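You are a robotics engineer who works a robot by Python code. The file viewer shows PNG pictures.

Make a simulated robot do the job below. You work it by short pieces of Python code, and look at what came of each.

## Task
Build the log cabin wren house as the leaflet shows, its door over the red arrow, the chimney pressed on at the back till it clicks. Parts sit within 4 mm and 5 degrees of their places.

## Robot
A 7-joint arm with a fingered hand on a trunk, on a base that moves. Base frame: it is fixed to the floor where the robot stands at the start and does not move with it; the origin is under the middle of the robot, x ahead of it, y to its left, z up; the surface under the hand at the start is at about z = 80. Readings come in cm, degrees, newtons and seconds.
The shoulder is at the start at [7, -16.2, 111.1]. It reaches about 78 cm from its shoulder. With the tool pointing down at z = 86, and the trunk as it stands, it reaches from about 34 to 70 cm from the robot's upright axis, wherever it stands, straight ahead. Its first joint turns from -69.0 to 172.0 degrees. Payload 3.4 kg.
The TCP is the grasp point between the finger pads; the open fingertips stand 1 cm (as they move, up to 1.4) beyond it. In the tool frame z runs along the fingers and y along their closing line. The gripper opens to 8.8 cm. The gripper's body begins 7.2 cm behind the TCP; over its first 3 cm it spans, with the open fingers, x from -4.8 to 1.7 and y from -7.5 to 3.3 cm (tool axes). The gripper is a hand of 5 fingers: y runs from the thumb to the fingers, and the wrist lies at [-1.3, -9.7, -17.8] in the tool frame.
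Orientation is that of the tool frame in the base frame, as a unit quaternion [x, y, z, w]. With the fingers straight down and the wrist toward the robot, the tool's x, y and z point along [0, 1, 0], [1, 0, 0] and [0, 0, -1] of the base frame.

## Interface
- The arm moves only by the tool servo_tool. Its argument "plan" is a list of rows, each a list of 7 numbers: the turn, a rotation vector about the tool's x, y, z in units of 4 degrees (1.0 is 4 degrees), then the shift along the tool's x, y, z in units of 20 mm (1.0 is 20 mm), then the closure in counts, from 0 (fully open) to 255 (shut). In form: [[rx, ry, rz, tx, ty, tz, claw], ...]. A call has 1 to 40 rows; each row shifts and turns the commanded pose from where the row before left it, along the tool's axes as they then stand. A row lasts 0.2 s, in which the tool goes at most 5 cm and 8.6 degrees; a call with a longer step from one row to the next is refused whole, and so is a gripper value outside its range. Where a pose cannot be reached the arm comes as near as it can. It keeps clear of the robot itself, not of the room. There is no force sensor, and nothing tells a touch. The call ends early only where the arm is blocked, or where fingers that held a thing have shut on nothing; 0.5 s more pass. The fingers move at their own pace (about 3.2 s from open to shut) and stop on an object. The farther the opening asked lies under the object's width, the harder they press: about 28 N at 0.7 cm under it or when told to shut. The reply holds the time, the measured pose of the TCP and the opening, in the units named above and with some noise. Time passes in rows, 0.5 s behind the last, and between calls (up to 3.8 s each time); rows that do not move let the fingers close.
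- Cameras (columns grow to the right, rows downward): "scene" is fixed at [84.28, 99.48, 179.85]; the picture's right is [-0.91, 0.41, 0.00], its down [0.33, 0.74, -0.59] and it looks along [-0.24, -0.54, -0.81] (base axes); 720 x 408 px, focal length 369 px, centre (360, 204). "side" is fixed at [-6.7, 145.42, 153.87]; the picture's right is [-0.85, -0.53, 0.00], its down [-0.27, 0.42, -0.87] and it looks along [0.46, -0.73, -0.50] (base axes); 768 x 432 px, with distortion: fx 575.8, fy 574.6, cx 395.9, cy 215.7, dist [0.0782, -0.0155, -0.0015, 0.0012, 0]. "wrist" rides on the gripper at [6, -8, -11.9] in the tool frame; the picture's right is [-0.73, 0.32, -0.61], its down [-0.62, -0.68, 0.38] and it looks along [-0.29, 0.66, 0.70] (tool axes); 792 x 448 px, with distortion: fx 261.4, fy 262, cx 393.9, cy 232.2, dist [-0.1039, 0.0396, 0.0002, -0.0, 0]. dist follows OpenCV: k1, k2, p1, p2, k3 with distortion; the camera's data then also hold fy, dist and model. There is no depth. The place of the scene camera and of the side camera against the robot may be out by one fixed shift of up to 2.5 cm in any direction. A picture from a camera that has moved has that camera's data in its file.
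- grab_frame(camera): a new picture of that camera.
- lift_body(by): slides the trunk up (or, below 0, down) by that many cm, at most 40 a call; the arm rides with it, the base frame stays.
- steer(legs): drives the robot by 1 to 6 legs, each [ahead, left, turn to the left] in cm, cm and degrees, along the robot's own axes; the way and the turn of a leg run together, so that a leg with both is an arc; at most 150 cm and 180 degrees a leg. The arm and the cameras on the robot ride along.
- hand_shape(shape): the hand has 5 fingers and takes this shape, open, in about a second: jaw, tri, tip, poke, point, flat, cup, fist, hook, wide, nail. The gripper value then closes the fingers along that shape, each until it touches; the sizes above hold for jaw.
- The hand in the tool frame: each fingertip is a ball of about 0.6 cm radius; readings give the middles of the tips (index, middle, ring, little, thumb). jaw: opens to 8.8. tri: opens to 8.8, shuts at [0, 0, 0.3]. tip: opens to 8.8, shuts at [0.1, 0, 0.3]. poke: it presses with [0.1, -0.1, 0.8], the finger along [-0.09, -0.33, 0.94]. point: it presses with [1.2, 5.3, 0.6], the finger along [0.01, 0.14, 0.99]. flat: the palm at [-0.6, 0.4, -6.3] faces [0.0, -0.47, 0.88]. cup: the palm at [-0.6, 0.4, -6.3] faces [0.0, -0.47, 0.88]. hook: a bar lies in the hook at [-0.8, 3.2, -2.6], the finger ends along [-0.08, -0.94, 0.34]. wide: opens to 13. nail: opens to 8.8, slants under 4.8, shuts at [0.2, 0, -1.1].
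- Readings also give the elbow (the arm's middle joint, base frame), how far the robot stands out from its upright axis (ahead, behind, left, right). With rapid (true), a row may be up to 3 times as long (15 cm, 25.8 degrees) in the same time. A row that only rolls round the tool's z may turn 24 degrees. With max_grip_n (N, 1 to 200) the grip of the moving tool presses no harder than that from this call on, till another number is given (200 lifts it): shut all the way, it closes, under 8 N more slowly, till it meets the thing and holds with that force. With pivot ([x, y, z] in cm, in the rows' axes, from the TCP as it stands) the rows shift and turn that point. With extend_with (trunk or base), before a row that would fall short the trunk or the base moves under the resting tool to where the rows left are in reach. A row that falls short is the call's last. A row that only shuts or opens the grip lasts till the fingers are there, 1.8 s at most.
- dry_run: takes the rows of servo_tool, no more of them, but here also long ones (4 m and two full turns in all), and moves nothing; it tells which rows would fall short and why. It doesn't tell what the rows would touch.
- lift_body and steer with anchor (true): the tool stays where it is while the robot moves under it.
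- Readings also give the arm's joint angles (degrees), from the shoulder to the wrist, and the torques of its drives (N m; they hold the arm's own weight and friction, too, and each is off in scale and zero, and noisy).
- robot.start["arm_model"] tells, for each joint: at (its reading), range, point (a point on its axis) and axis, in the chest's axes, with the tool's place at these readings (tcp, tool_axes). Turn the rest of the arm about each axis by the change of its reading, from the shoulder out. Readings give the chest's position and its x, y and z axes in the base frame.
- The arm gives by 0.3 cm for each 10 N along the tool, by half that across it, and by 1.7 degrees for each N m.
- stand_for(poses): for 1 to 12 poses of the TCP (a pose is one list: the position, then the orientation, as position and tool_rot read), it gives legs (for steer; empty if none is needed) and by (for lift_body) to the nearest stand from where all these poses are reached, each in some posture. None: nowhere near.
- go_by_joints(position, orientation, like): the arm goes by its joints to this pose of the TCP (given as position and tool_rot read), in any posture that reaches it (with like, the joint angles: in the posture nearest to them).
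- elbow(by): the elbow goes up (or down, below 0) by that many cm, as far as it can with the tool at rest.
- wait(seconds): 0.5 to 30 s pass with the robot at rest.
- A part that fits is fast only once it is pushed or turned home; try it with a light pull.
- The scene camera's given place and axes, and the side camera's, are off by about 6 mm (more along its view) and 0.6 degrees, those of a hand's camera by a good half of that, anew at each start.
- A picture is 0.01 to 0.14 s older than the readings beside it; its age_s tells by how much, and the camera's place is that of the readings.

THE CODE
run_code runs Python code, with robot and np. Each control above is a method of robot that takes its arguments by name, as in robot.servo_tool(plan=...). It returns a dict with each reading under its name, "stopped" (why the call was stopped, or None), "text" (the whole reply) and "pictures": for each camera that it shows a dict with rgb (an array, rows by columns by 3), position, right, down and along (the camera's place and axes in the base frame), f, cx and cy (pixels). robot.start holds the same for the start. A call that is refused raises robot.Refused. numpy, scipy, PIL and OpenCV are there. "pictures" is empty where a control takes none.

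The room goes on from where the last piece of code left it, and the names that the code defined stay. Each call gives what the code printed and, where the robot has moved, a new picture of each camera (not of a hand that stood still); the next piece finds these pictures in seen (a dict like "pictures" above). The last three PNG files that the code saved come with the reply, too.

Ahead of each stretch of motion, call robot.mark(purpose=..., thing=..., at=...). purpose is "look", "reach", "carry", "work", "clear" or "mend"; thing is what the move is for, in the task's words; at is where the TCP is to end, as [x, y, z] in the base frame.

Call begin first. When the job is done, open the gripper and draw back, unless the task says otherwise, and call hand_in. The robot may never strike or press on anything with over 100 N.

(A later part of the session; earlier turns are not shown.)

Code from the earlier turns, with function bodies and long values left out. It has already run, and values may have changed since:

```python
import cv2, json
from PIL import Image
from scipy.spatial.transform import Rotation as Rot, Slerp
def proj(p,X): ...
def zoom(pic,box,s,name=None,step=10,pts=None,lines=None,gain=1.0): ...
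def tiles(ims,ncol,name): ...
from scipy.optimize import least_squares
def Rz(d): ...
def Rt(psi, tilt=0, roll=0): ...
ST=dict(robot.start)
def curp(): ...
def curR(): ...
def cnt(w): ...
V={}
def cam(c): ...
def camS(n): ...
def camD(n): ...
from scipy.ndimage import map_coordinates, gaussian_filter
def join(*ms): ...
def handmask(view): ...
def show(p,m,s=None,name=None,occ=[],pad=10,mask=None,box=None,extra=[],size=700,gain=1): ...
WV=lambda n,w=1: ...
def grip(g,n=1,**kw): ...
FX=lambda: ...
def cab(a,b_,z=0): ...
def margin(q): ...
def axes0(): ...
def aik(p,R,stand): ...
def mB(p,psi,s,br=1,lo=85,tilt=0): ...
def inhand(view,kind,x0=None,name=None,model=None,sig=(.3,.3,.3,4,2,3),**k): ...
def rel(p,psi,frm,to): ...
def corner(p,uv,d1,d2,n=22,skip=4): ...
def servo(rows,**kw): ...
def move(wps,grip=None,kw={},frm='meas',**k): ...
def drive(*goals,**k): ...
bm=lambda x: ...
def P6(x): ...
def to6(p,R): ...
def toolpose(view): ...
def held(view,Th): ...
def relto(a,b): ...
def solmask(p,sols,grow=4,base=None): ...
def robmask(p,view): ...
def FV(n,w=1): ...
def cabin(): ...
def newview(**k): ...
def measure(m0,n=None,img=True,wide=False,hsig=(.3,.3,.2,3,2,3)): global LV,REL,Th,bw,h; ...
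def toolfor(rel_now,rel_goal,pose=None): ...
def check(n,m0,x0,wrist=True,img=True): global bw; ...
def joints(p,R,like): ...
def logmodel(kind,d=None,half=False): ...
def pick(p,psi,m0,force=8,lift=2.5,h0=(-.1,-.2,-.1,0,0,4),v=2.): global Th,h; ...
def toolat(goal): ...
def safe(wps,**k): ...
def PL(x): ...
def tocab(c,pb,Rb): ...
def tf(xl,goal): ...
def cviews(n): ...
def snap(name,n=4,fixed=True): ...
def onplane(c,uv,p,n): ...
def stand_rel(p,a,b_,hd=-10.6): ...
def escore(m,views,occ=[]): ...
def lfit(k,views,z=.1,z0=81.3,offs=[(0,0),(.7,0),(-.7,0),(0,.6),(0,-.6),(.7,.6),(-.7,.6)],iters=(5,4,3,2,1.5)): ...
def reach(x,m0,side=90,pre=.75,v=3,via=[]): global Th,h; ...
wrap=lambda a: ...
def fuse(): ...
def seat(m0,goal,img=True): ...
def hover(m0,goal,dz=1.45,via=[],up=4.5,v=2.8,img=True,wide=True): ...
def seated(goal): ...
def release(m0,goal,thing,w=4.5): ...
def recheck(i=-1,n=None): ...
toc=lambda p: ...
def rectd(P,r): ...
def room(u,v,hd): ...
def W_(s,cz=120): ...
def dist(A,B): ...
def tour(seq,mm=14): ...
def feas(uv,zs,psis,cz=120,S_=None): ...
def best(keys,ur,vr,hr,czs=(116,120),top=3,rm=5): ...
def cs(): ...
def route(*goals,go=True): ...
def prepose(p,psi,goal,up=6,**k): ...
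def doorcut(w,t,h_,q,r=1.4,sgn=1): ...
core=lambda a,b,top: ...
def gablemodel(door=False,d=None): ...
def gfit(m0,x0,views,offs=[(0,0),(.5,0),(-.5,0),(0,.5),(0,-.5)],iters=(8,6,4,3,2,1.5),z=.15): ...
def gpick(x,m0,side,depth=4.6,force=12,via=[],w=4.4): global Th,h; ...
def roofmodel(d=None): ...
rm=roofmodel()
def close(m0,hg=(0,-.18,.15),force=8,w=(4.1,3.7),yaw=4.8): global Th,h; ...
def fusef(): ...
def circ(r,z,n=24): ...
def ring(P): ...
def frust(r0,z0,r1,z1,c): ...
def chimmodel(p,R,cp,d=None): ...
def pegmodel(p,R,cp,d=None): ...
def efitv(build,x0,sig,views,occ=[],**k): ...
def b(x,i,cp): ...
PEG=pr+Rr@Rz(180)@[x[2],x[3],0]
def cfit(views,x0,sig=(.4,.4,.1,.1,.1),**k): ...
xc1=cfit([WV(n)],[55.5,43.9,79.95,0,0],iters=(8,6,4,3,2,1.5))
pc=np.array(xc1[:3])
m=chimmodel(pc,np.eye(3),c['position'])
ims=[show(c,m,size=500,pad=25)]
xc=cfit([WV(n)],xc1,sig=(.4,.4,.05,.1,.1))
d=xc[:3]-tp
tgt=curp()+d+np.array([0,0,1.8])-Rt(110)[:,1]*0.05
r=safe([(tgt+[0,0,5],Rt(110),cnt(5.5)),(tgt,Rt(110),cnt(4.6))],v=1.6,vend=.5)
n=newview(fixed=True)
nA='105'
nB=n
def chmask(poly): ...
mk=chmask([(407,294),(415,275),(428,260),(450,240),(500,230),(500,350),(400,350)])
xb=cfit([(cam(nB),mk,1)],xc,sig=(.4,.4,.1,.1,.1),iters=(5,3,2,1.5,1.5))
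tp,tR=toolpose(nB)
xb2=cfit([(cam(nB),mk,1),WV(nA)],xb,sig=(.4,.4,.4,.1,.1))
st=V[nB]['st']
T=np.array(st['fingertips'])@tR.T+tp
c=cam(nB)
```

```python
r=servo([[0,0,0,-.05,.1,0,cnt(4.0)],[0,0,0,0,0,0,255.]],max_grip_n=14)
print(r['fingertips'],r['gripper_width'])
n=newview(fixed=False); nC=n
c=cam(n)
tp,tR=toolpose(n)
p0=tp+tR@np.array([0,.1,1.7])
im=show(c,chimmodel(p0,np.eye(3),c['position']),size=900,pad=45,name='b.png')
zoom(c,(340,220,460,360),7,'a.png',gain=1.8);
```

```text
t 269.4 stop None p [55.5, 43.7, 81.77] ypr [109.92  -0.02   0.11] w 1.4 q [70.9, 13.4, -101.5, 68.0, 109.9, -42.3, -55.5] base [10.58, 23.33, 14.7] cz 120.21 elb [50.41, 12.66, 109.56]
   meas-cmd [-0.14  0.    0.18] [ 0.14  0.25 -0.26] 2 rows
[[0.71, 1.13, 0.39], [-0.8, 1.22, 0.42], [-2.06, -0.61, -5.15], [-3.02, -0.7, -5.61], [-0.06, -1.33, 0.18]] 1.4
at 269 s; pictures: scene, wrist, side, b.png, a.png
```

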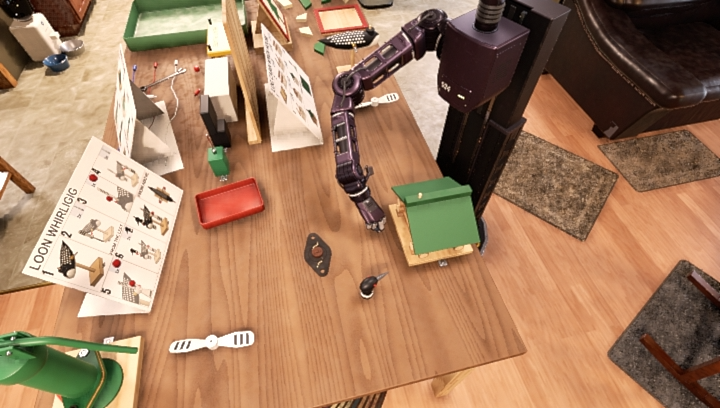

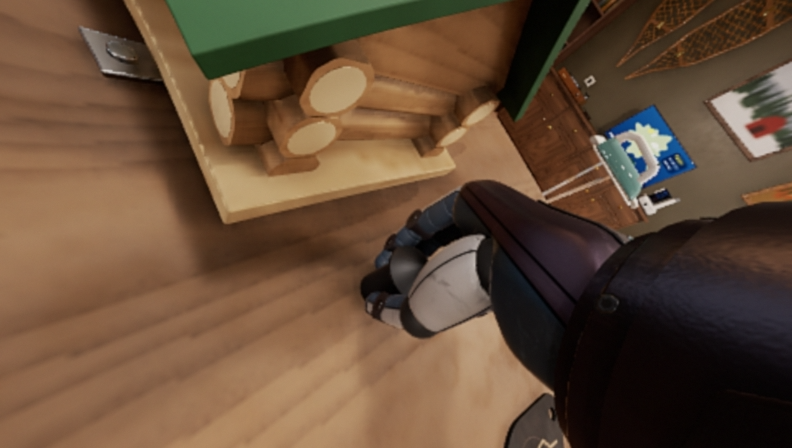

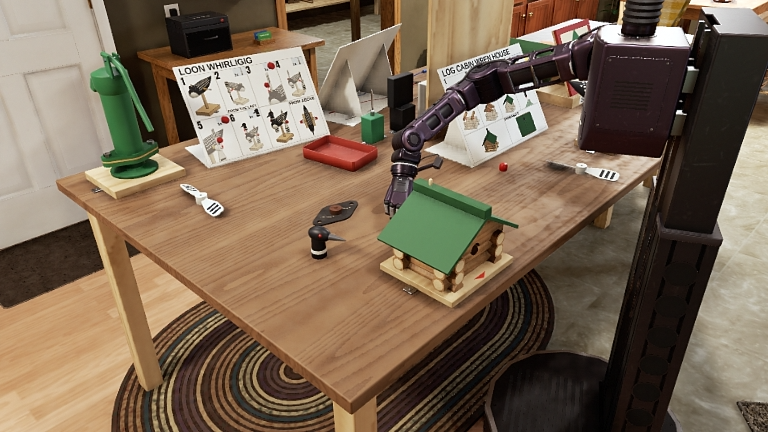

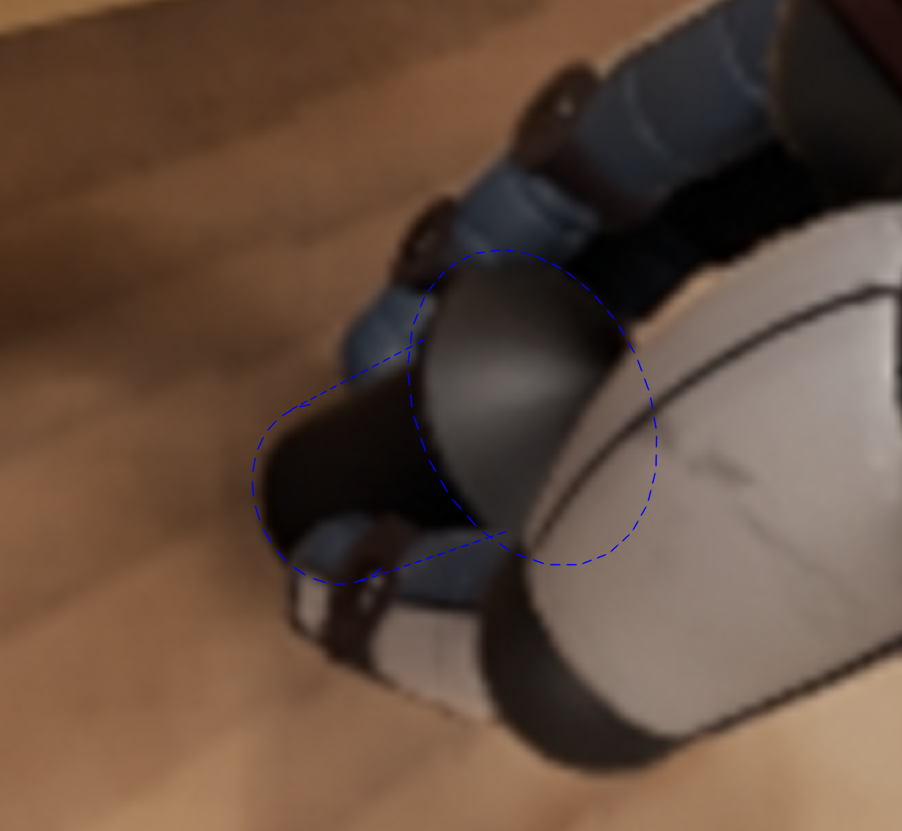

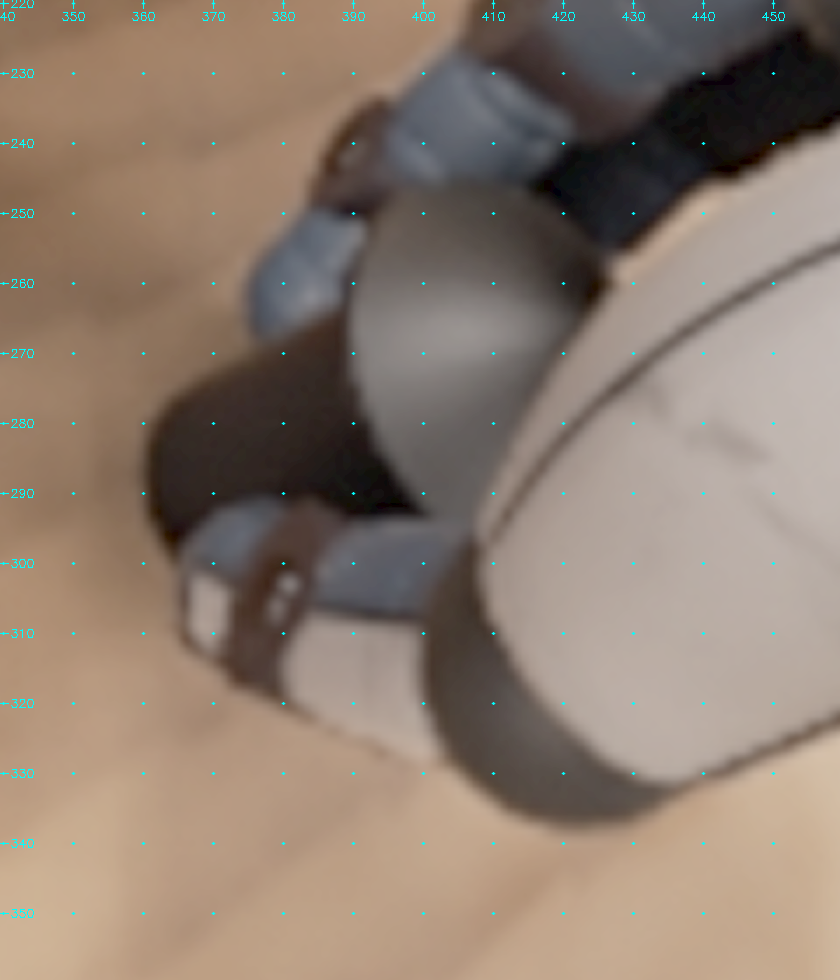

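```python
mkG=chmask([(362,298),(370,290),(384,287),(390,290),(406,290),(413,275),(427,257),(450,237),(500,230),(500,350),(362,350)])
def inhand(n,x0=(-.1,.04,1.7,0,0),sig=(.1,.08,.2,3,3),**k):
    tp,tR=toolpose(n)
    F=np.diag([1.,-1,-1])
    b=lambda x,i,cp:chimmodel(tp+tR@x[:3],tR@Rot.from_rotvec(np.radians([x[3],x[4],0])).as_matrix()@F,cp)
    x=efitv(b,x0,sig,[(cam(n),mkG,1)],**k); return x,b(x,0,cam(n)['position'])
xh,_=inhand(nC)
p=curp(); hov=np.array(PEG)+[0,0,1.37+1.0]-Rt(35)@xh[:3]
print(hov)
robot.mark(purpose='carry',thing='chimney',at=[float(hov[0]),float(hov[1]),99.8])
r=safe([(p+[0,0,10],Rt(110)),([54.3,44.5,hov[2]+1.5],Rt(75)),(hov+[0,0,1.5],Rt(38)),(hov,Rt(35))],v=2.6,wv=7,vend=.5)
print(r['fingertips'])
n=newview(fixed=True); nD=n
xh2,m=inhand(n,xh)
c=cam(n)
ims=[show(c,join(m,pegmodel(np.array(PEG),np.eye(3),c['position'])),size=800,pad=30,gain=1.4)]
for cc in (camD(n),camS(n)):
    uv=proj(cc,np.array([PEG])+[0,0,2.5])[0]; ims.append(zoom(cc,(uv[0]-25,uv[1]-25,uv[0]+25,uv[1]+25),12,gain=1.3))
Image.fromarray(ims[0]).save('a.png'); tiles(ims[1:],2,'b.png')
```

```text
fit [-0.15  0.01  1.67  1.53 -0.11] sd [0.04 0.06 0.09 0.61 0.43] [(69, 0.24)]
[ 45.51  50.11 102.15]
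t 274.0 stop None p [45.33, 50.02, 101.95] ypr [35.49 -0.16 -0.31] w 1.39 q [106.4, -2.4, -105.1, 109.6, 61.6, -72.7, 100.0] base [10.58, 23.33, 14.7] cz 120.19 elb [49.1, 20.99, 128.18]
   meas-cmd [-0.21 -0.09  0.05] [-0.02 -0.05  0.23] 18 rows
[[0.71, 1.13, 0.39], [-0.8, 1.22, 0.42], [-2.14, -0.47, -5.53], [-3.05, -0.46, -5.95], [-0.06, -1.33, 0.18]]
fit [-0.16 -0.    1.67  1.59  0.7 ] sd [0.04 0.06 0.09 0.67 0.36] [(68, 0.22)]
at 274 s; pictures: scene, wrist, side, a.png, b.png
```

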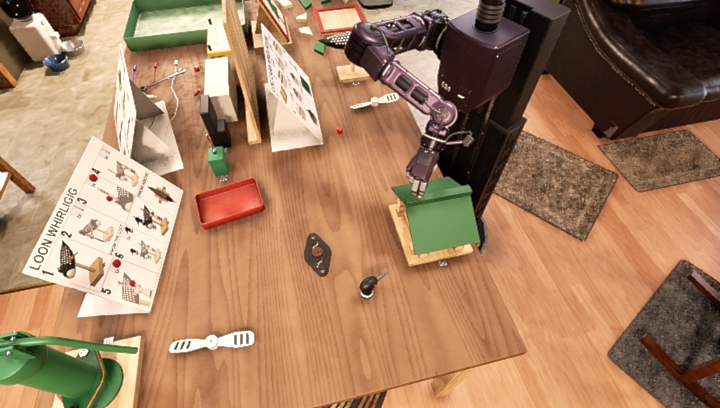

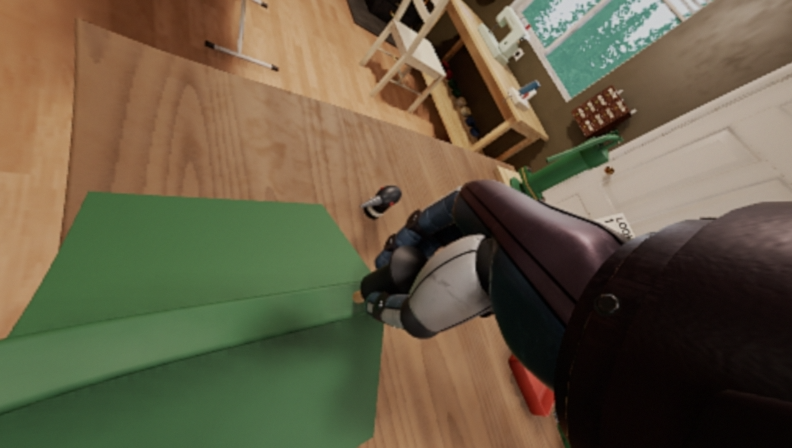

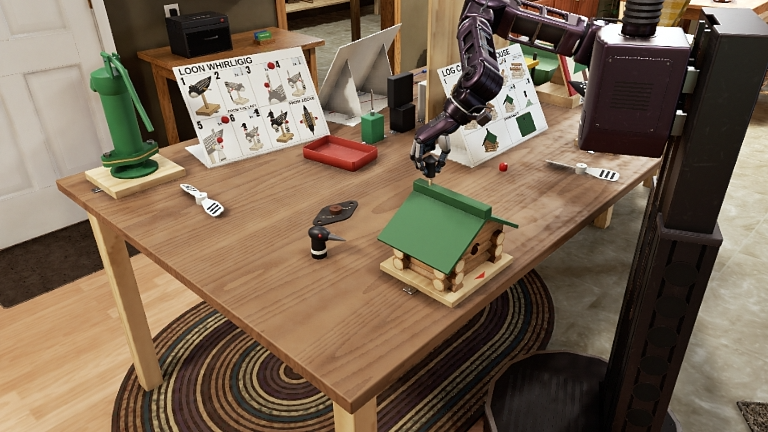

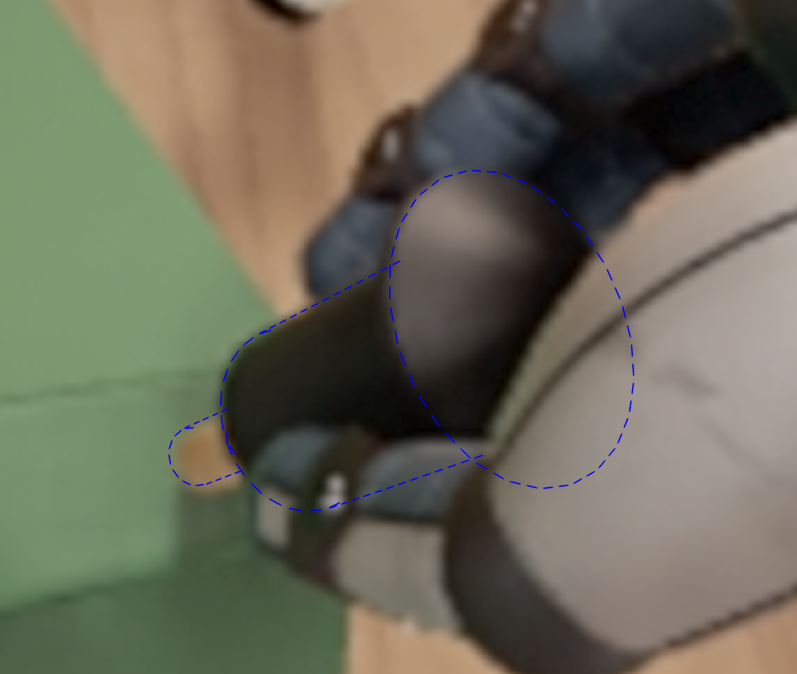

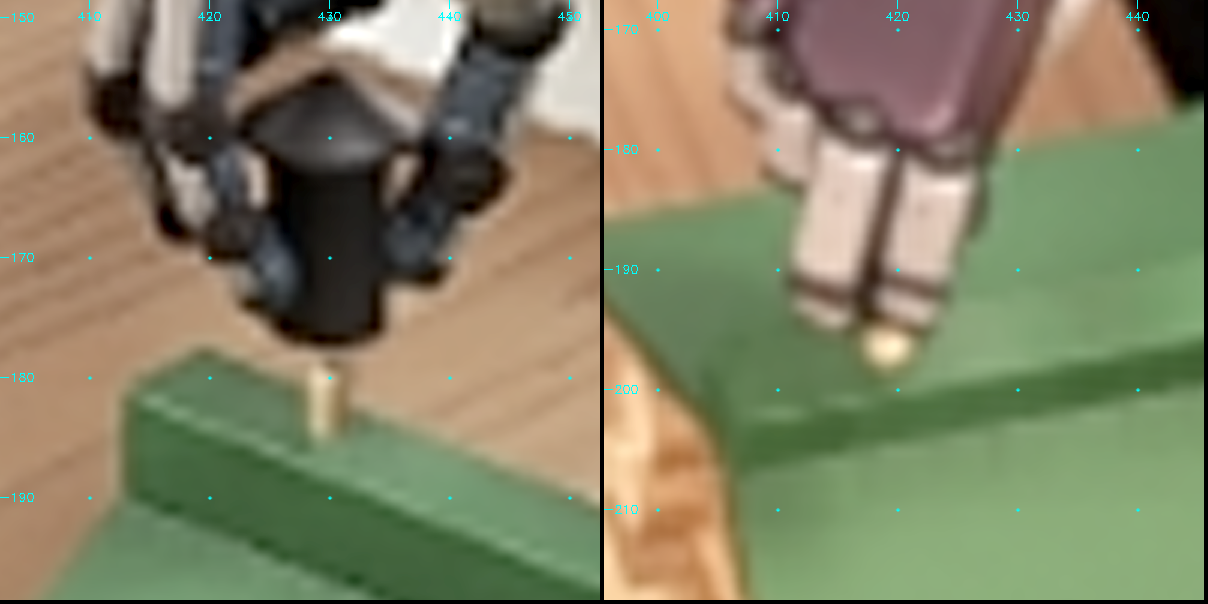

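```python
def align(n,xh,d0,name='a.png'):
    tp,tR=toolpose(n); F=np.diag([1.,-1,-1])
    cD=camD(n); mD=np.zeros(cD['rgb'].shape[:2],np.uint8)
    def b(x,i,cp):
        pc=tp+tR@x[:3]; Rc=tR@Rot.from_rotvec(np.radians([x[3],x[4],0])).as_matrix()@F
        if i==1: pc=pc+x[8]*cD['right']+x[9]*cD['down']
        return join(chimmodel(pc,Rc,cp),pegmodel(pc+x[5:8],np.eye(3),cp))
    # start the side offset from the peg's foot in the side picture
    pg=tp+tR@xh[:3]+d0; uv=proj(cD,pg[None])[0]; k=np.linalg.norm(pg-cD['position'])/575
    o=(np.array([429.9,184.3])-uv)*k
    T=np.array(V[n]['st']['fingertips'])@tR.T+tp+o[0]*cD['right']+o[1]*cD['down']
    for t in proj(cD,T[[0,1,4]]): cv2.circle(mD,(int(round(t[0])),int(round(t[1]-1))),4,1,-1)
    x=efitv(b,np.r_[xh,d0,o],[.08,.08,.15,2,2,.4,.4,.4,.5,.5],[(cam(n),mkG,1),(cD,mD,1)],iters=(2.5,2,1.5,1.2,1.2))
    tiles([show(cam(n),b(x,0,cam(n)['position']),size=700,pad=15,gain=1.4),show(cD,b(x,1,cD['position']),size=700,pad=8,gain=1.3)],2,name)
    print('peg-chimney world',x[5:8],'tool',tR.T@x[5:8]); return x
tp,tR=toolpose(nD); d0=np.array(PEG)-(tp+tR@xh2[:3]); print(d0,tR.T@d0)
xa=align(nD,xh2,d0)
mk2=handmask(nD).copy(); cv2.circle(mk2,(385,285),36,1,-1)
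xr=gfit(rm,[40.2,51.0,98.0,168.7],[(cam(nD),mk2,1)])
print(xr)
```

```text
[-0.03  0.06 -2.31] [ 0.07 -0.    2.31]
fit [-0.16 -0.    1.68  1.64  0.73 -0.15 -0.03 -1.98  0.35  0.11] sd [0.03 0.05 0.08 0.61 0.35 0.1  0.04 0.15 0.08 0.08] [(79, 0.19), (148, 0.21)]
peg-chimney world [-0.15 -0.03 -1.98] tool [ 0.07 -0.14  1.98]
fit [ 40.22  50.95  98.25 168.83] scores [30.2, 30.2, 30.2, 30.2, 30.2]
[ 40.22  50.95  98.25 168.83]
at 274 s; pictures: a.png
```

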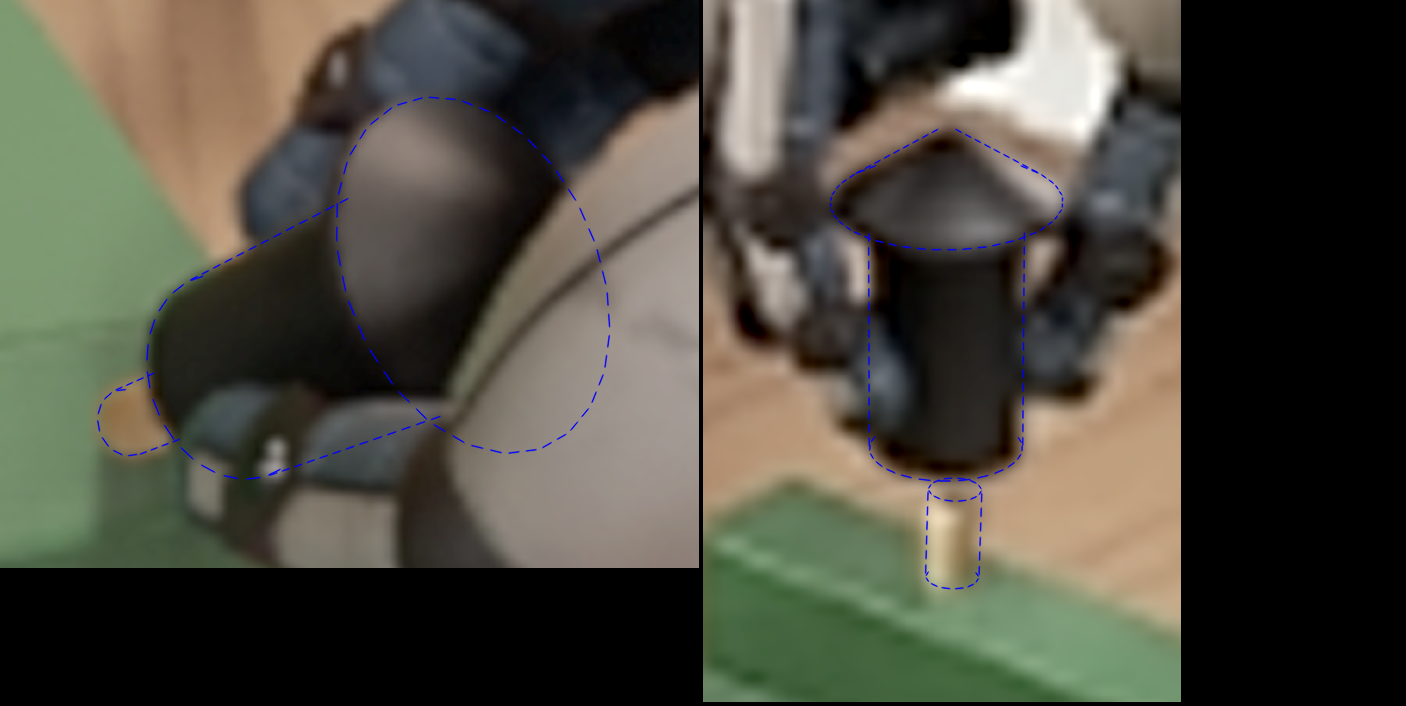

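```python
tq0=np.array(ST['joint angles']), np.array(ST['joint torques']) if 'joint torques' in ST else None
print([k for k in ST.keys()])
tp,tR=toolpose(nD)
Rc=tR@Rot.from_rotvec(np.radians([xa[3],xa[4],0])).as_matrix()
ax=np.cross(Rc[:,2],[0,0,-1.]); dR=Rot.from_rotvec(ax*0.85).as_matrix(); print(np.degrees(ax))
pb=tp+tR@xa[:3]
dp=(pb+np.array([-.04,-.04,-1.3])-dR@tR@xa[:3])-tp
robot.mark(purpose='carry',thing='chimney',at=[float(x) for x in curp()+dp])
r=move([(curp()+dp,dR@curR())],v=.4,vend=.4)
print(r['text'])
n=newview(fixed=True); nE=n
xh3,m=inhand(n,xh2)
xa2=align(n,xh3,np.array([0,0,-.87]))
uv=proj(camD(n),np.array([PEG])+[0,0,2.5])[0]
tiles([zoom(camD(k),(uv[0]-25,uv[1]-25,uv[0]+25,uv[1]+25),12,gain=1.3) for k in (nD,nE)],2,'b.png')
recheck(-1,n)
```

```text
['stopped', 'text', 'time', 'position', 'tool_rot', 'gripper_width', 'shape', 'fingertips', 'joint angles', 'joint torques', 'elbow', "joints allow a turn about the tool's z of", 'trunk travel left (down, up)', 'robot x, y, heading', 'stands out', 'chest position', 'chest axes']
[ 0.36 -1.49  0.  ]
t 275.3 stop None p [45.39, 49.96, 100.77] ypr [34.98 -1.09 -0.6 ] w 1.39 q [98.9, -1.9, -101.3, 109.8, 55.7, -79.6, 98.2] base [10.58, 23.33, 14.7] cz 120.24 elb [49.82, 21.19, 124.55]
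   meas-cmd [-0.07 -0.1   0.17] [-0.02  0.29 -0.28] 4 rows
time: 275.3
position: [45.39, 49.96, 100.77]
tool_rot: [0.462, 0.887, 0.006, 0.009]
gripper_width: 1.39
shape: tri
fingertips: [[0.71, 1.04, 0.27], [-0.71, 1.23, 0.21], [-2.15, -0.46, -5.53], [-3.05, -0.46, -5.95], [-0.1, -1.46, 0.29]]
joint angles: [98.9, -1.9, -101.3, 109.8, 55.7, -79.6, 98.2]
joint torques: [11.22, 0.65, 3.85, -0.46, -0.49, 0.08, 0.15]
elbow: [49.82, 21.19, 124.55]
joints allow a turn about the tool's z of: [40.0, -140.0]
trunk travel left (down, up): [-68.8, 25.2]
robot x, y, heading: [10.58, 23.33, 14.7]
stands out: [45.2, 26.1, 26.1, 26.1]
chest position: [10.57, 23.49, 120.24]
chest axes: [[0.9671, 0.2545, -0.0008], [-0.2545, 0.9671, 0.0004], [0.0009, -0.0002, 1.0]]
fit [-0.16 -0.03  1.67  1.8   3.03] sd [0.04 0.06 0.1  0.76 0.39] [(64, 0.24)]
fit [-0.16 -0.04  1.66  1.81  3.   -0.07  0.12 -0.89  0.24 -0.03] sd [0.03 0.05 0.08 0.68 0.37 0.16 0.1  0.24 0.09 0.08] [(66, 0.19), (134, 0.26)]
peg-chimney world [-0.07  0.12 -0.89] tool [ 0.15 -0.    0.88]
part 10 [ -0.06   0.02  16.56 179.4   -0.03  -0.07]
at 275 s; pictures: scene, wrist, side, a.png, b.png
```

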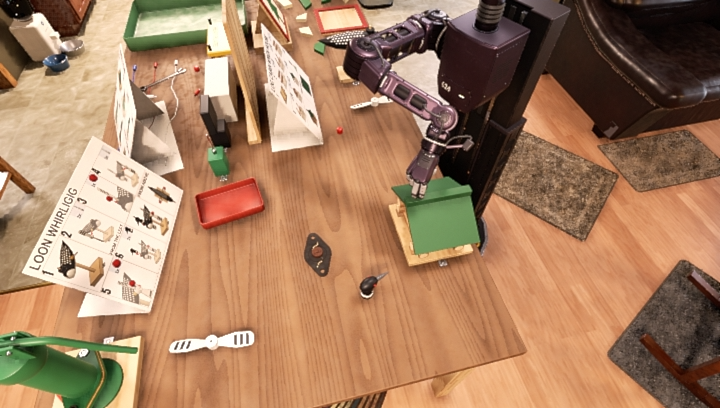

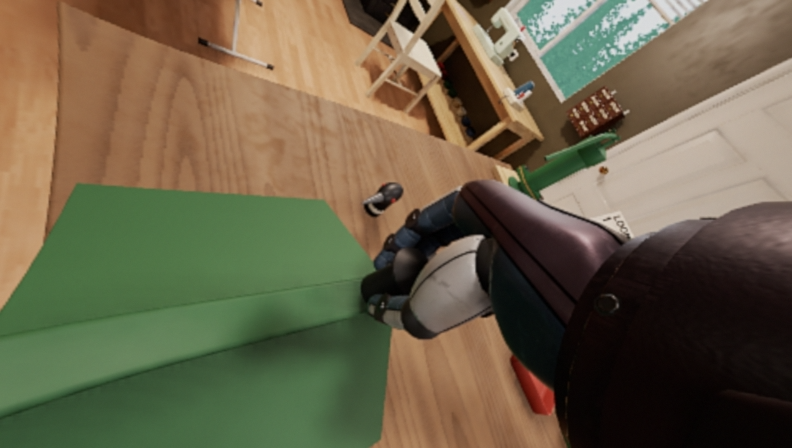

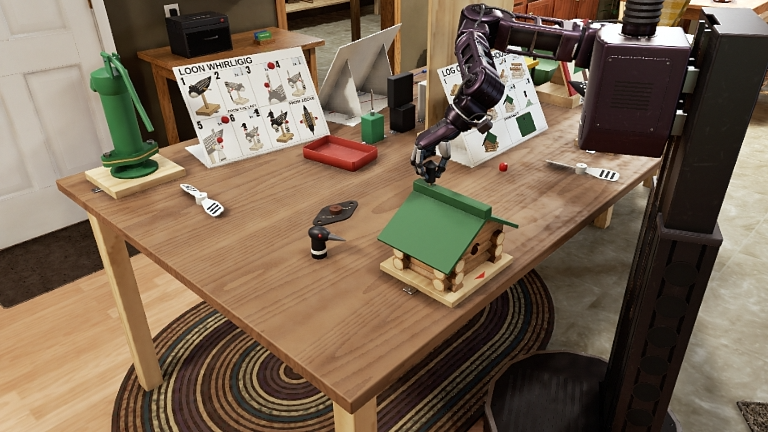

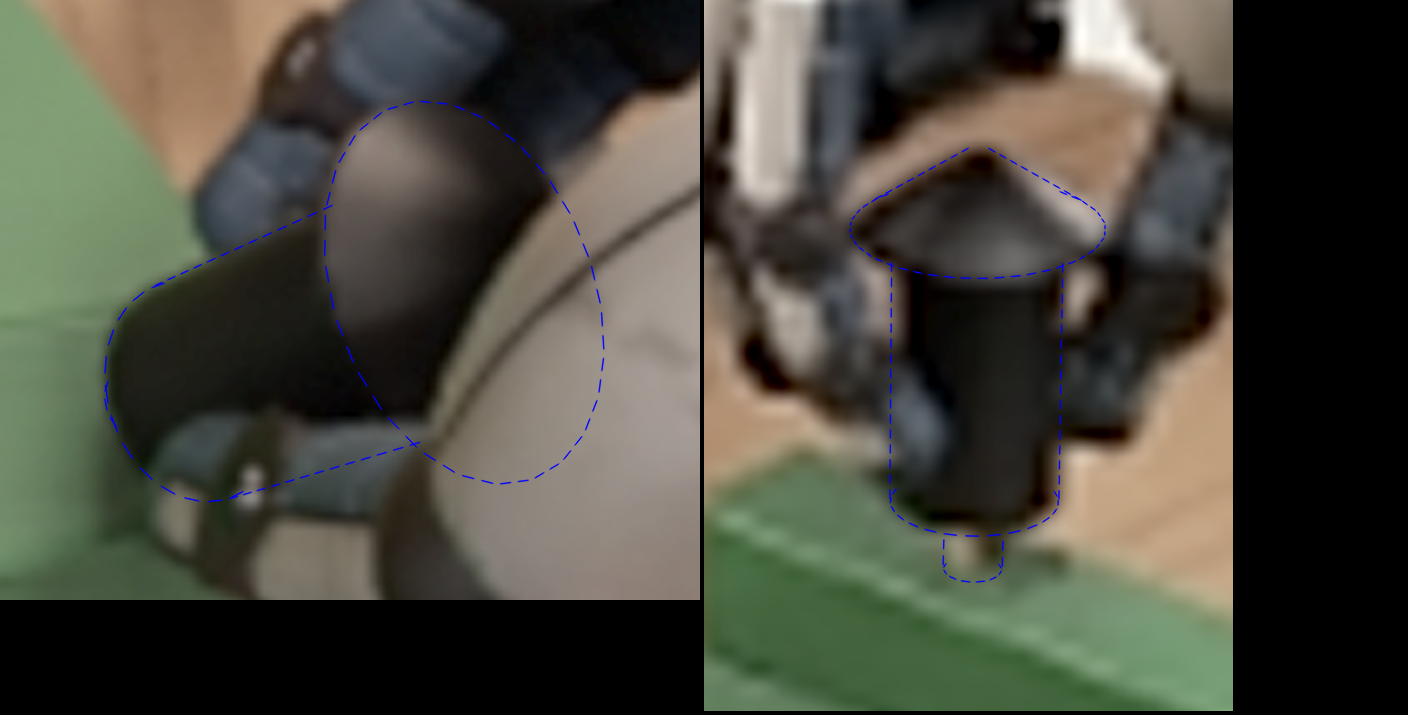

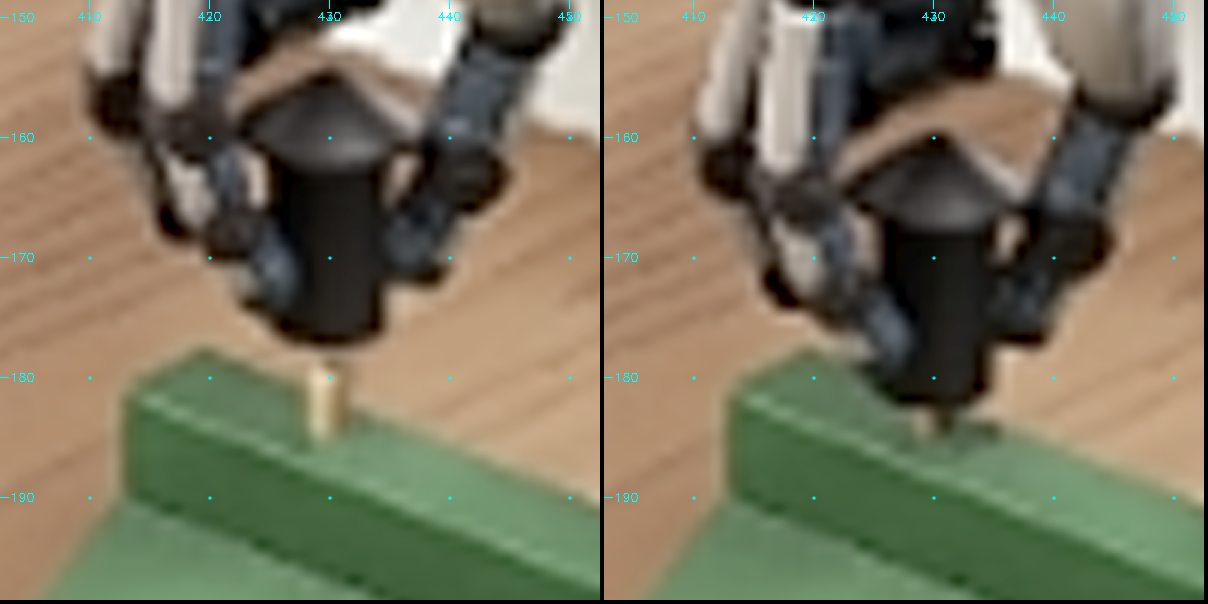

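```python
tqE=np.array(ST['joint torques'])
dp=np.array([-.02,.04,-1.35])
robot.mark(purpose='work',thing='chimney',at=[float(x) for x in curp()+[0,0,-.9]])
r=move([(curp()+dp,None)],v=.3,vend=.3,kw=dict(max_grip_n=20))
print(r['fingertips'],r['joint torques'],tqE)
n=newview(fixed=True); nF=n
xh4,m=inhand(n,xh3)
show(cam(n),m,size=700,pad=25,gain=1.4,name='a.png')
tiles([zoom(camD(k),(uv[0]-25,uv[1]-25,uv[0]+25,uv[1]+25),12,gain=1.3) for k in (nE,nF)],2,'b.png')
recheck(-1,n)
for k,h in((nD,xh2),(nE,xh3),(nF,xh4)):
    mk2=handmask(k).copy(); cv2.circle(mk2,(385,285),36,1,-1)
    xr=gfit(rm,[40.2,51.0,98.2,168.7],[(cam(k),mk2,1)],offs=[(0,0)])
    tp,tR=toolpose(k); pb=tp+tR@h[:3]; Rc=tR@Rot.from_rotvec(np.radians([h[3],h[4],0])).as_matrix()
    print(k,tp,'chimney in roof frame',Rz(xr[3]).T@(pb-xr[:3]),'axis',np.degrees(-Rc[:2,2]))
```

```text
t 276.9 stop None p [45.45, 49.91, 99.75] ypr [35.24 -1.65 -0.44] w 1.29 q [97.7, -1.9, -102.5, 110.0, 53.6, -79.2, 98.9] base [10.59, 23.33, 14.7] cz 120.21 elb [50.07, 20.85, 123.52]
   meas-cmd [ 0.   -0.19  0.5 ] [ 0.43 -0.08 -0.02] 5 rows
[[0.79, 1.19, 0.36], [-0.64, 1.2, 0.25], [-2.15, -0.46, -5.53], [-3.05, -0.46, -5.95], [0.04, -1.37, 0.15]] [8.77, -0.22, 2.71, -0.06, -0.02, 0.14, 0.08] [11.22  0.65  3.85 -0.46 -0.49  0.08  0.15]
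fit [-0.13 -0.02  1.61  2.13  1.08] sd [0.04 0.06 0.09 0.67 0.37] [(63, 0.26)]
part 10 [ -0.06   0.02  16.55 179.46  -0.06  -0.13]
fit [ 40.22  50.95  98.26 168.83] scores [30.2]
108 [ 45.55  50.07 102.09] chimney in roof frame [-5.52 -0.06  2.16] axis [1.43 0.36]
fit [ 40.14  50.88  98.07 168.88] scores [30.5]
109 [ 45.39  50.04 100.69] chimney in roof frame [-5.44 -0.06  0.95] axis [ 1.95 -1.46]
fit [ 40.2   50.93  98.13 168.86] scores [30.0]
110 [45.46 49.95 99.87] chimney in roof frame [-5.46  0.03  0.12] axis [ 0.85 -0.16]
at 277 s; pictures: scene, wrist, side, a.png, b.png
```

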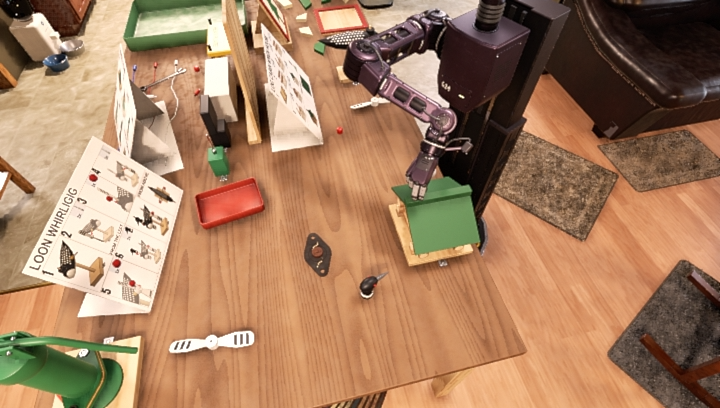

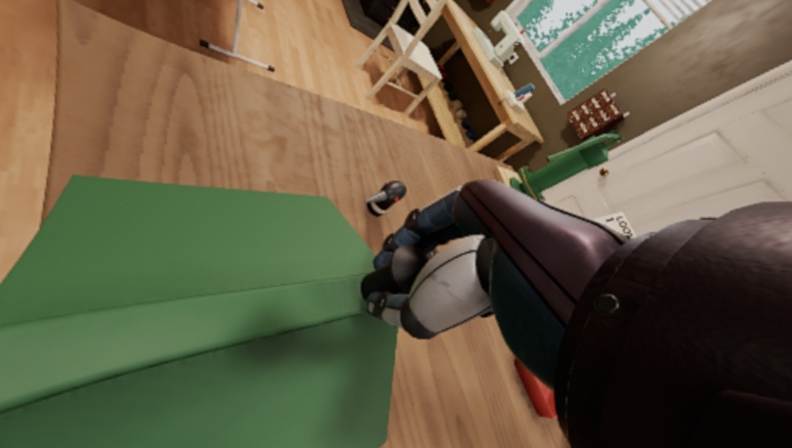

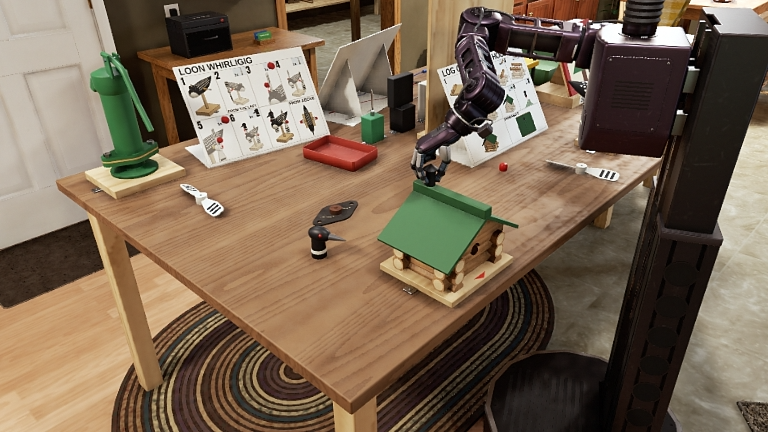

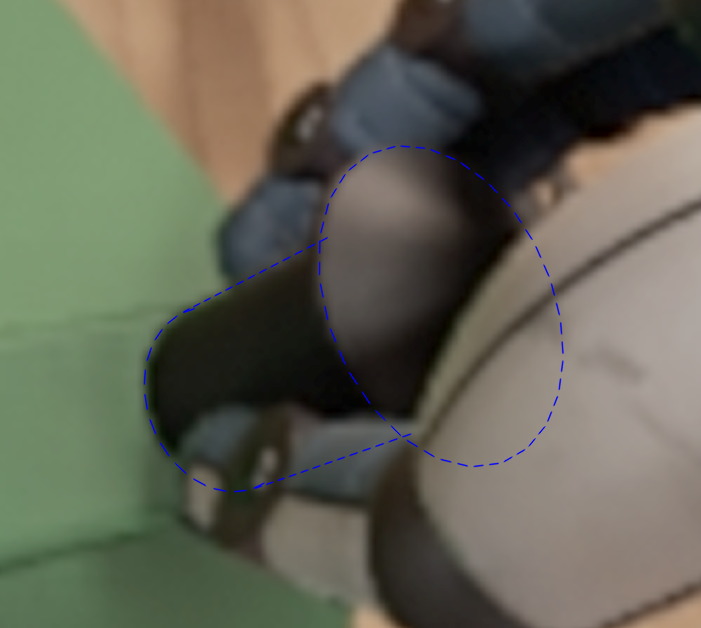

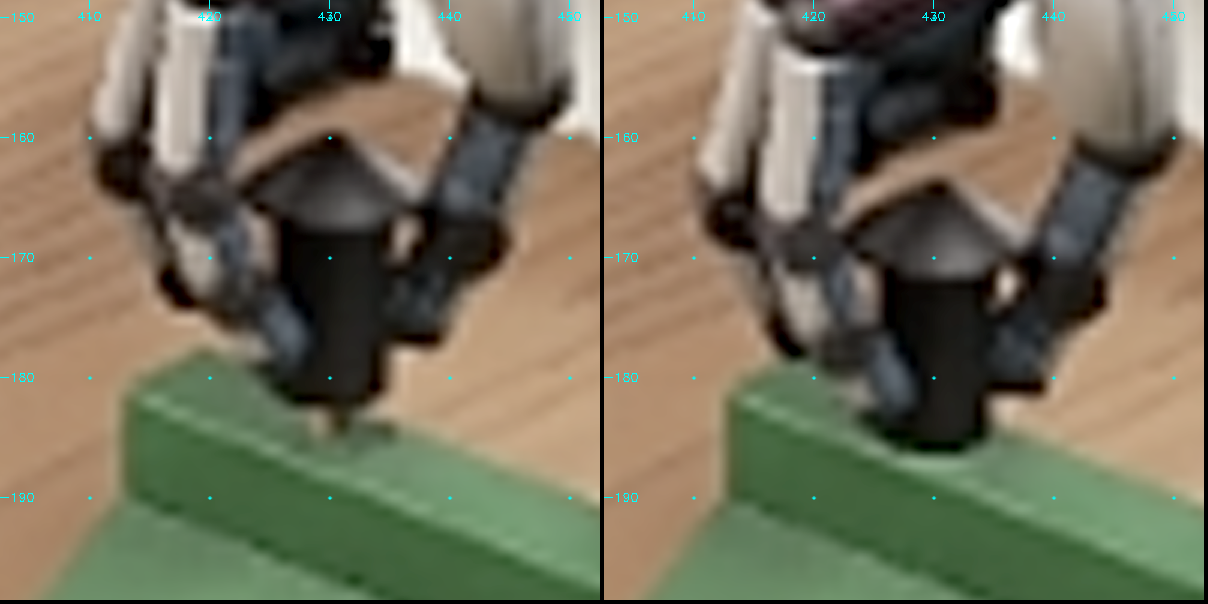

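```python
def shift(a,b,box,d0=(0,0)):
    A=gaussian_filter(a['rgb'].astype(float),(.6,.6,0)); B=gaussian_filter(b['rgb'].astype(float),(.6,.6,0))
    vv,uu=np.mgrid[box[1]:box[3]:.5,box[0]:box[2]:.5]
    g=lambda I,du,dv:np.stack([map_coordinates(I[...,c],[vv+dv,uu+du],order=3) for c in range(3)],-1)
    a0=g(A,0,0)
    s=least_squares(lambda x:(g(B,x[0],x[1])*(1+x[2])-a0).ravel(),[d0[0]+.01,d0[1]+.01,0],diff_step=None,loss='soft_l1',f_scale=8)
    return s.x[:2]
capbox=(426.5,162,434,173.5)
print('E',shift(camD(nF),camD(nE),capbox,(0,-4)),'D',shift(camD(nF),camD(nD),capbox,(0,-9)))
robot.mark(purpose='work',thing='chimney',at=[float(x) for x in curp()+[0,0,-.1]])
r=move([(curp()+[0,0,-.6],None)],v=.3,vend=.4)
print(r['fingertips'],r['joint torques'])
n=newview(fixed=True); nG=n
print('cap shift px',shift(camD(nF),camD(nG),capbox))
xh5,m=inhand(n,xh4)
show(cam(n),m,size=700,pad=25,gain=1.4,name='a.png')
tiles([zoom(camD(k),(uv[0]-25,uv[1]-25,uv[0]+25,uv[1]+25),12,gain=1.3) for k in (nF,nG)],2,'b.png')
recheck(-1,n)
def relroof(k,h):
    mk2=handmask(k).copy(); cv2.circle(mk2,(385,285),36,1,-1)
    xr=gfit(rm,[40.2,51.0,98.2,168.7],[(cam(k),mk2,1)],offs=[(0,0)])
    tp,tR=toolpose(k); pb=tp+tR@h[:3]; Rc=tR@Rot.from_rotvec(np.radians([h[3],h[4],0])).as_matrix()
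    print(k,tp,'chimney in roof frame',Rz(xr[3]).T@(pb-xr[:3]),'axis',np.degrees(-Rc[:2,2]))
relroof(nG,xh5)
print('roof shift',shift(camD(nD),camD(nG),(410,184,424,196)))
```

```text
E [ 0.02 -3.89] D [-0.37 -9.15]
t 277.7 stop None p [45.28, 50.07, 99.48] ypr [35.08 -1.8  -0.48] w 1.37 q [97.3, -2.0, -102.7, 110.0, 52.8, -79.3, 99.3] base [10.59, 23.33, 14.7] cz 120.23 elb [49.95, 21.14, 123.63]
   meas-cmd [-0.16 -0.03  0.83] [ 0.48 -0.23 -0.17] 3 rows
[[0.7, 0.97, 0.33], [-0.64, 1.19, 0.18], [-2.15, -0.46, -5.53], [-3.05, -0.46, -5.95], [0.19, -1.42, 0.14]] [5.47, -0.49, -0.73, 0.76, 1.19, 0.38, 0.03]
cap shift px [0.05 0.15]
fit [-0.21 -0.03  1.46  2.69  1.  ] sd [0.04 0.06 0.1  0.74 0.38] [(66, 0.24)]
part 10 [ -0.05   0.01  16.54 179.39  -0.16  -0.27]
fit [ 40.16  50.89  98.   169.04] scores [30.3]
111 [45.41 49.99 99.53] chimney in roof frame [-5.49  0.02  0.07] axis [ 1.   -0.05]
roof shift [0.01 0.2 ]
at 278 s; pictures: scene, wrist, side, a.png, b.png
```

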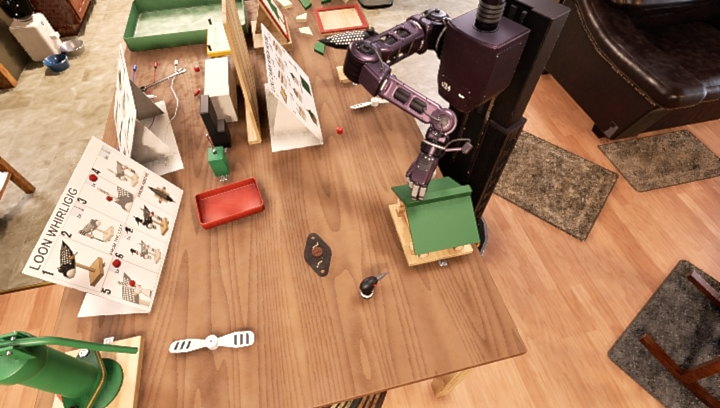

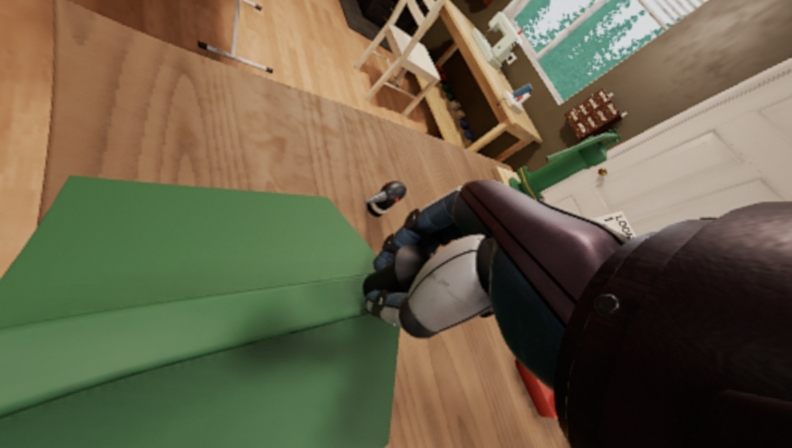

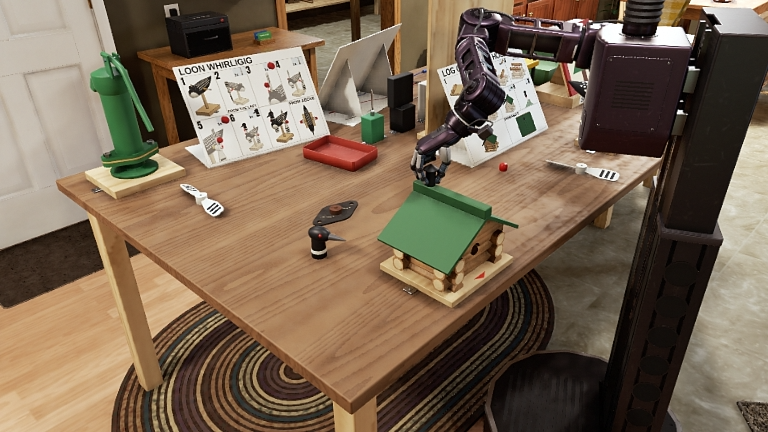

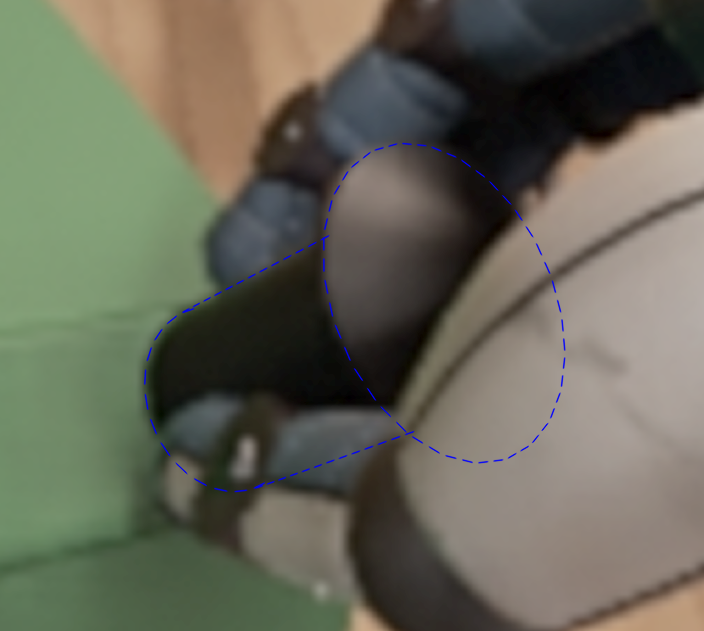

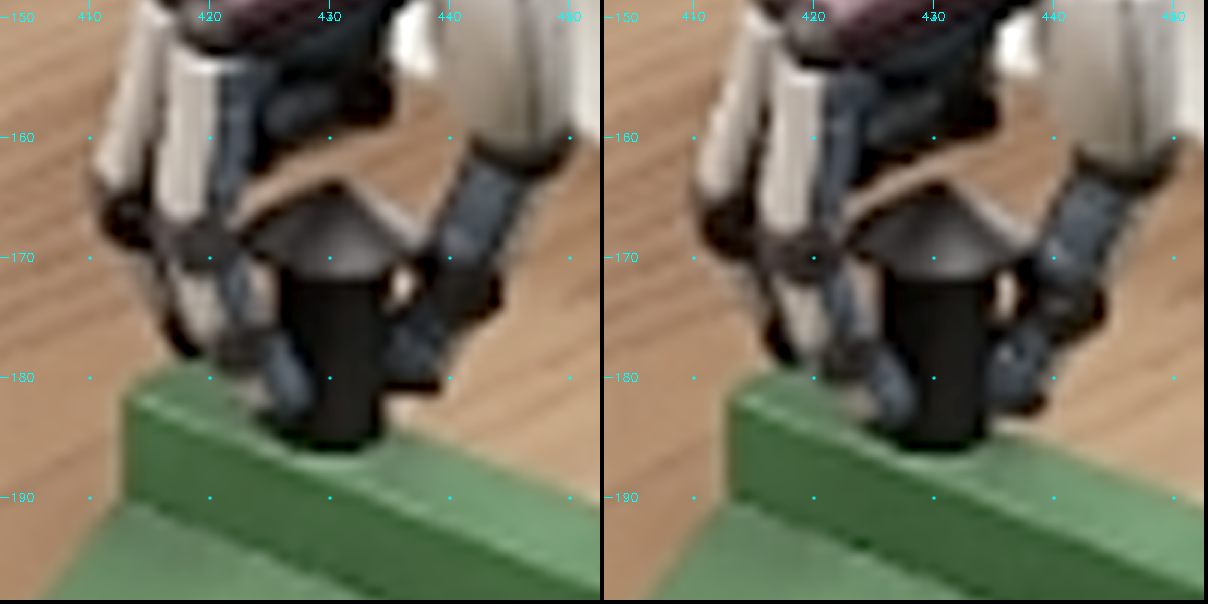

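```python
robot.mark(purpose='work',thing='chimney',at=[float(x) for x in curp()+[0,0,.45]])
r=move([(curp()+[0,0,1.15],None)],v=.3,vend=.4)
print(r['fingertips'],r['joint torques'])
n=newview(fixed=True); nH=n
print('cap shift px',shift(camD(nG),camD(nH),capbox,(0,-1)))
print('roof back',shift(camD(nG),camD(nH),(410,184,424,196)),'roof under chimney',shift(camD(nG),camD(nH),(422,188,440,204)),'roof front',shift(camD(nG),camD(nH),(476,202,496,224)))
xh6,m=inhand(n,xh5)
show(cam(n),m,size=700,pad=25,gain=1.4,name='a.png')
tiles([zoom(camD(k),(uv[0]-25,uv[1]-25,uv[0]+25,uv[1]+25),12,gain=1.3) for k in (nG,nH)],2,'b.png')
recheck(-1,n); relroof(nH,xh6)
```

```text
t 278.9 stop None p [45.37, 49.94, 99.93] ypr [35.34 -1.34 -0.6 ] w 1.27 q [97.7, -1.8, -102.1, 110.4, 53.8, -79.7, 98.8] base [10.58, 23.33, 14.7] cz 120.17 elb [49.93, 20.82, 123.44]
   meas-cmd [-0.08 -0.17  0.13] [0.12 0.08 0.08] 4 rows
[[0.7, 0.97, 0.33], [-0.64, 1.19, 0.18], [-2.15, -0.46, -5.53], [-3.05, -0.46, -5.95], [0.18, -1.39, 0.24]] [11.69, 1.03, 4.97, -0.72, -0.65, -0.11, 0.25]
cap shift px [ 0.85 -0.92]
roof back [ 0.61 -0.94] roof under chimney [ 0.7  -0.66] roof front [-0.03  0.12]
fit [-0.21 -0.06  1.56  1.86  0.59] sd [0.04 0.06 0.1  0.78 0.39] [(61, 0.24)]
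part 10 [ -0.12  -0.02  16.67 178.41   0.22   0.47]
fit [ 40.23  50.89  98.28 168.41] scores [27.3]
112 [45.37 50.04 99.97] chimney in roof frame [-5.36 -0.03  0.13] axis [0.39 0.23]
at 279 s; pictures: scene, wrist, side, a.png, b.png
```

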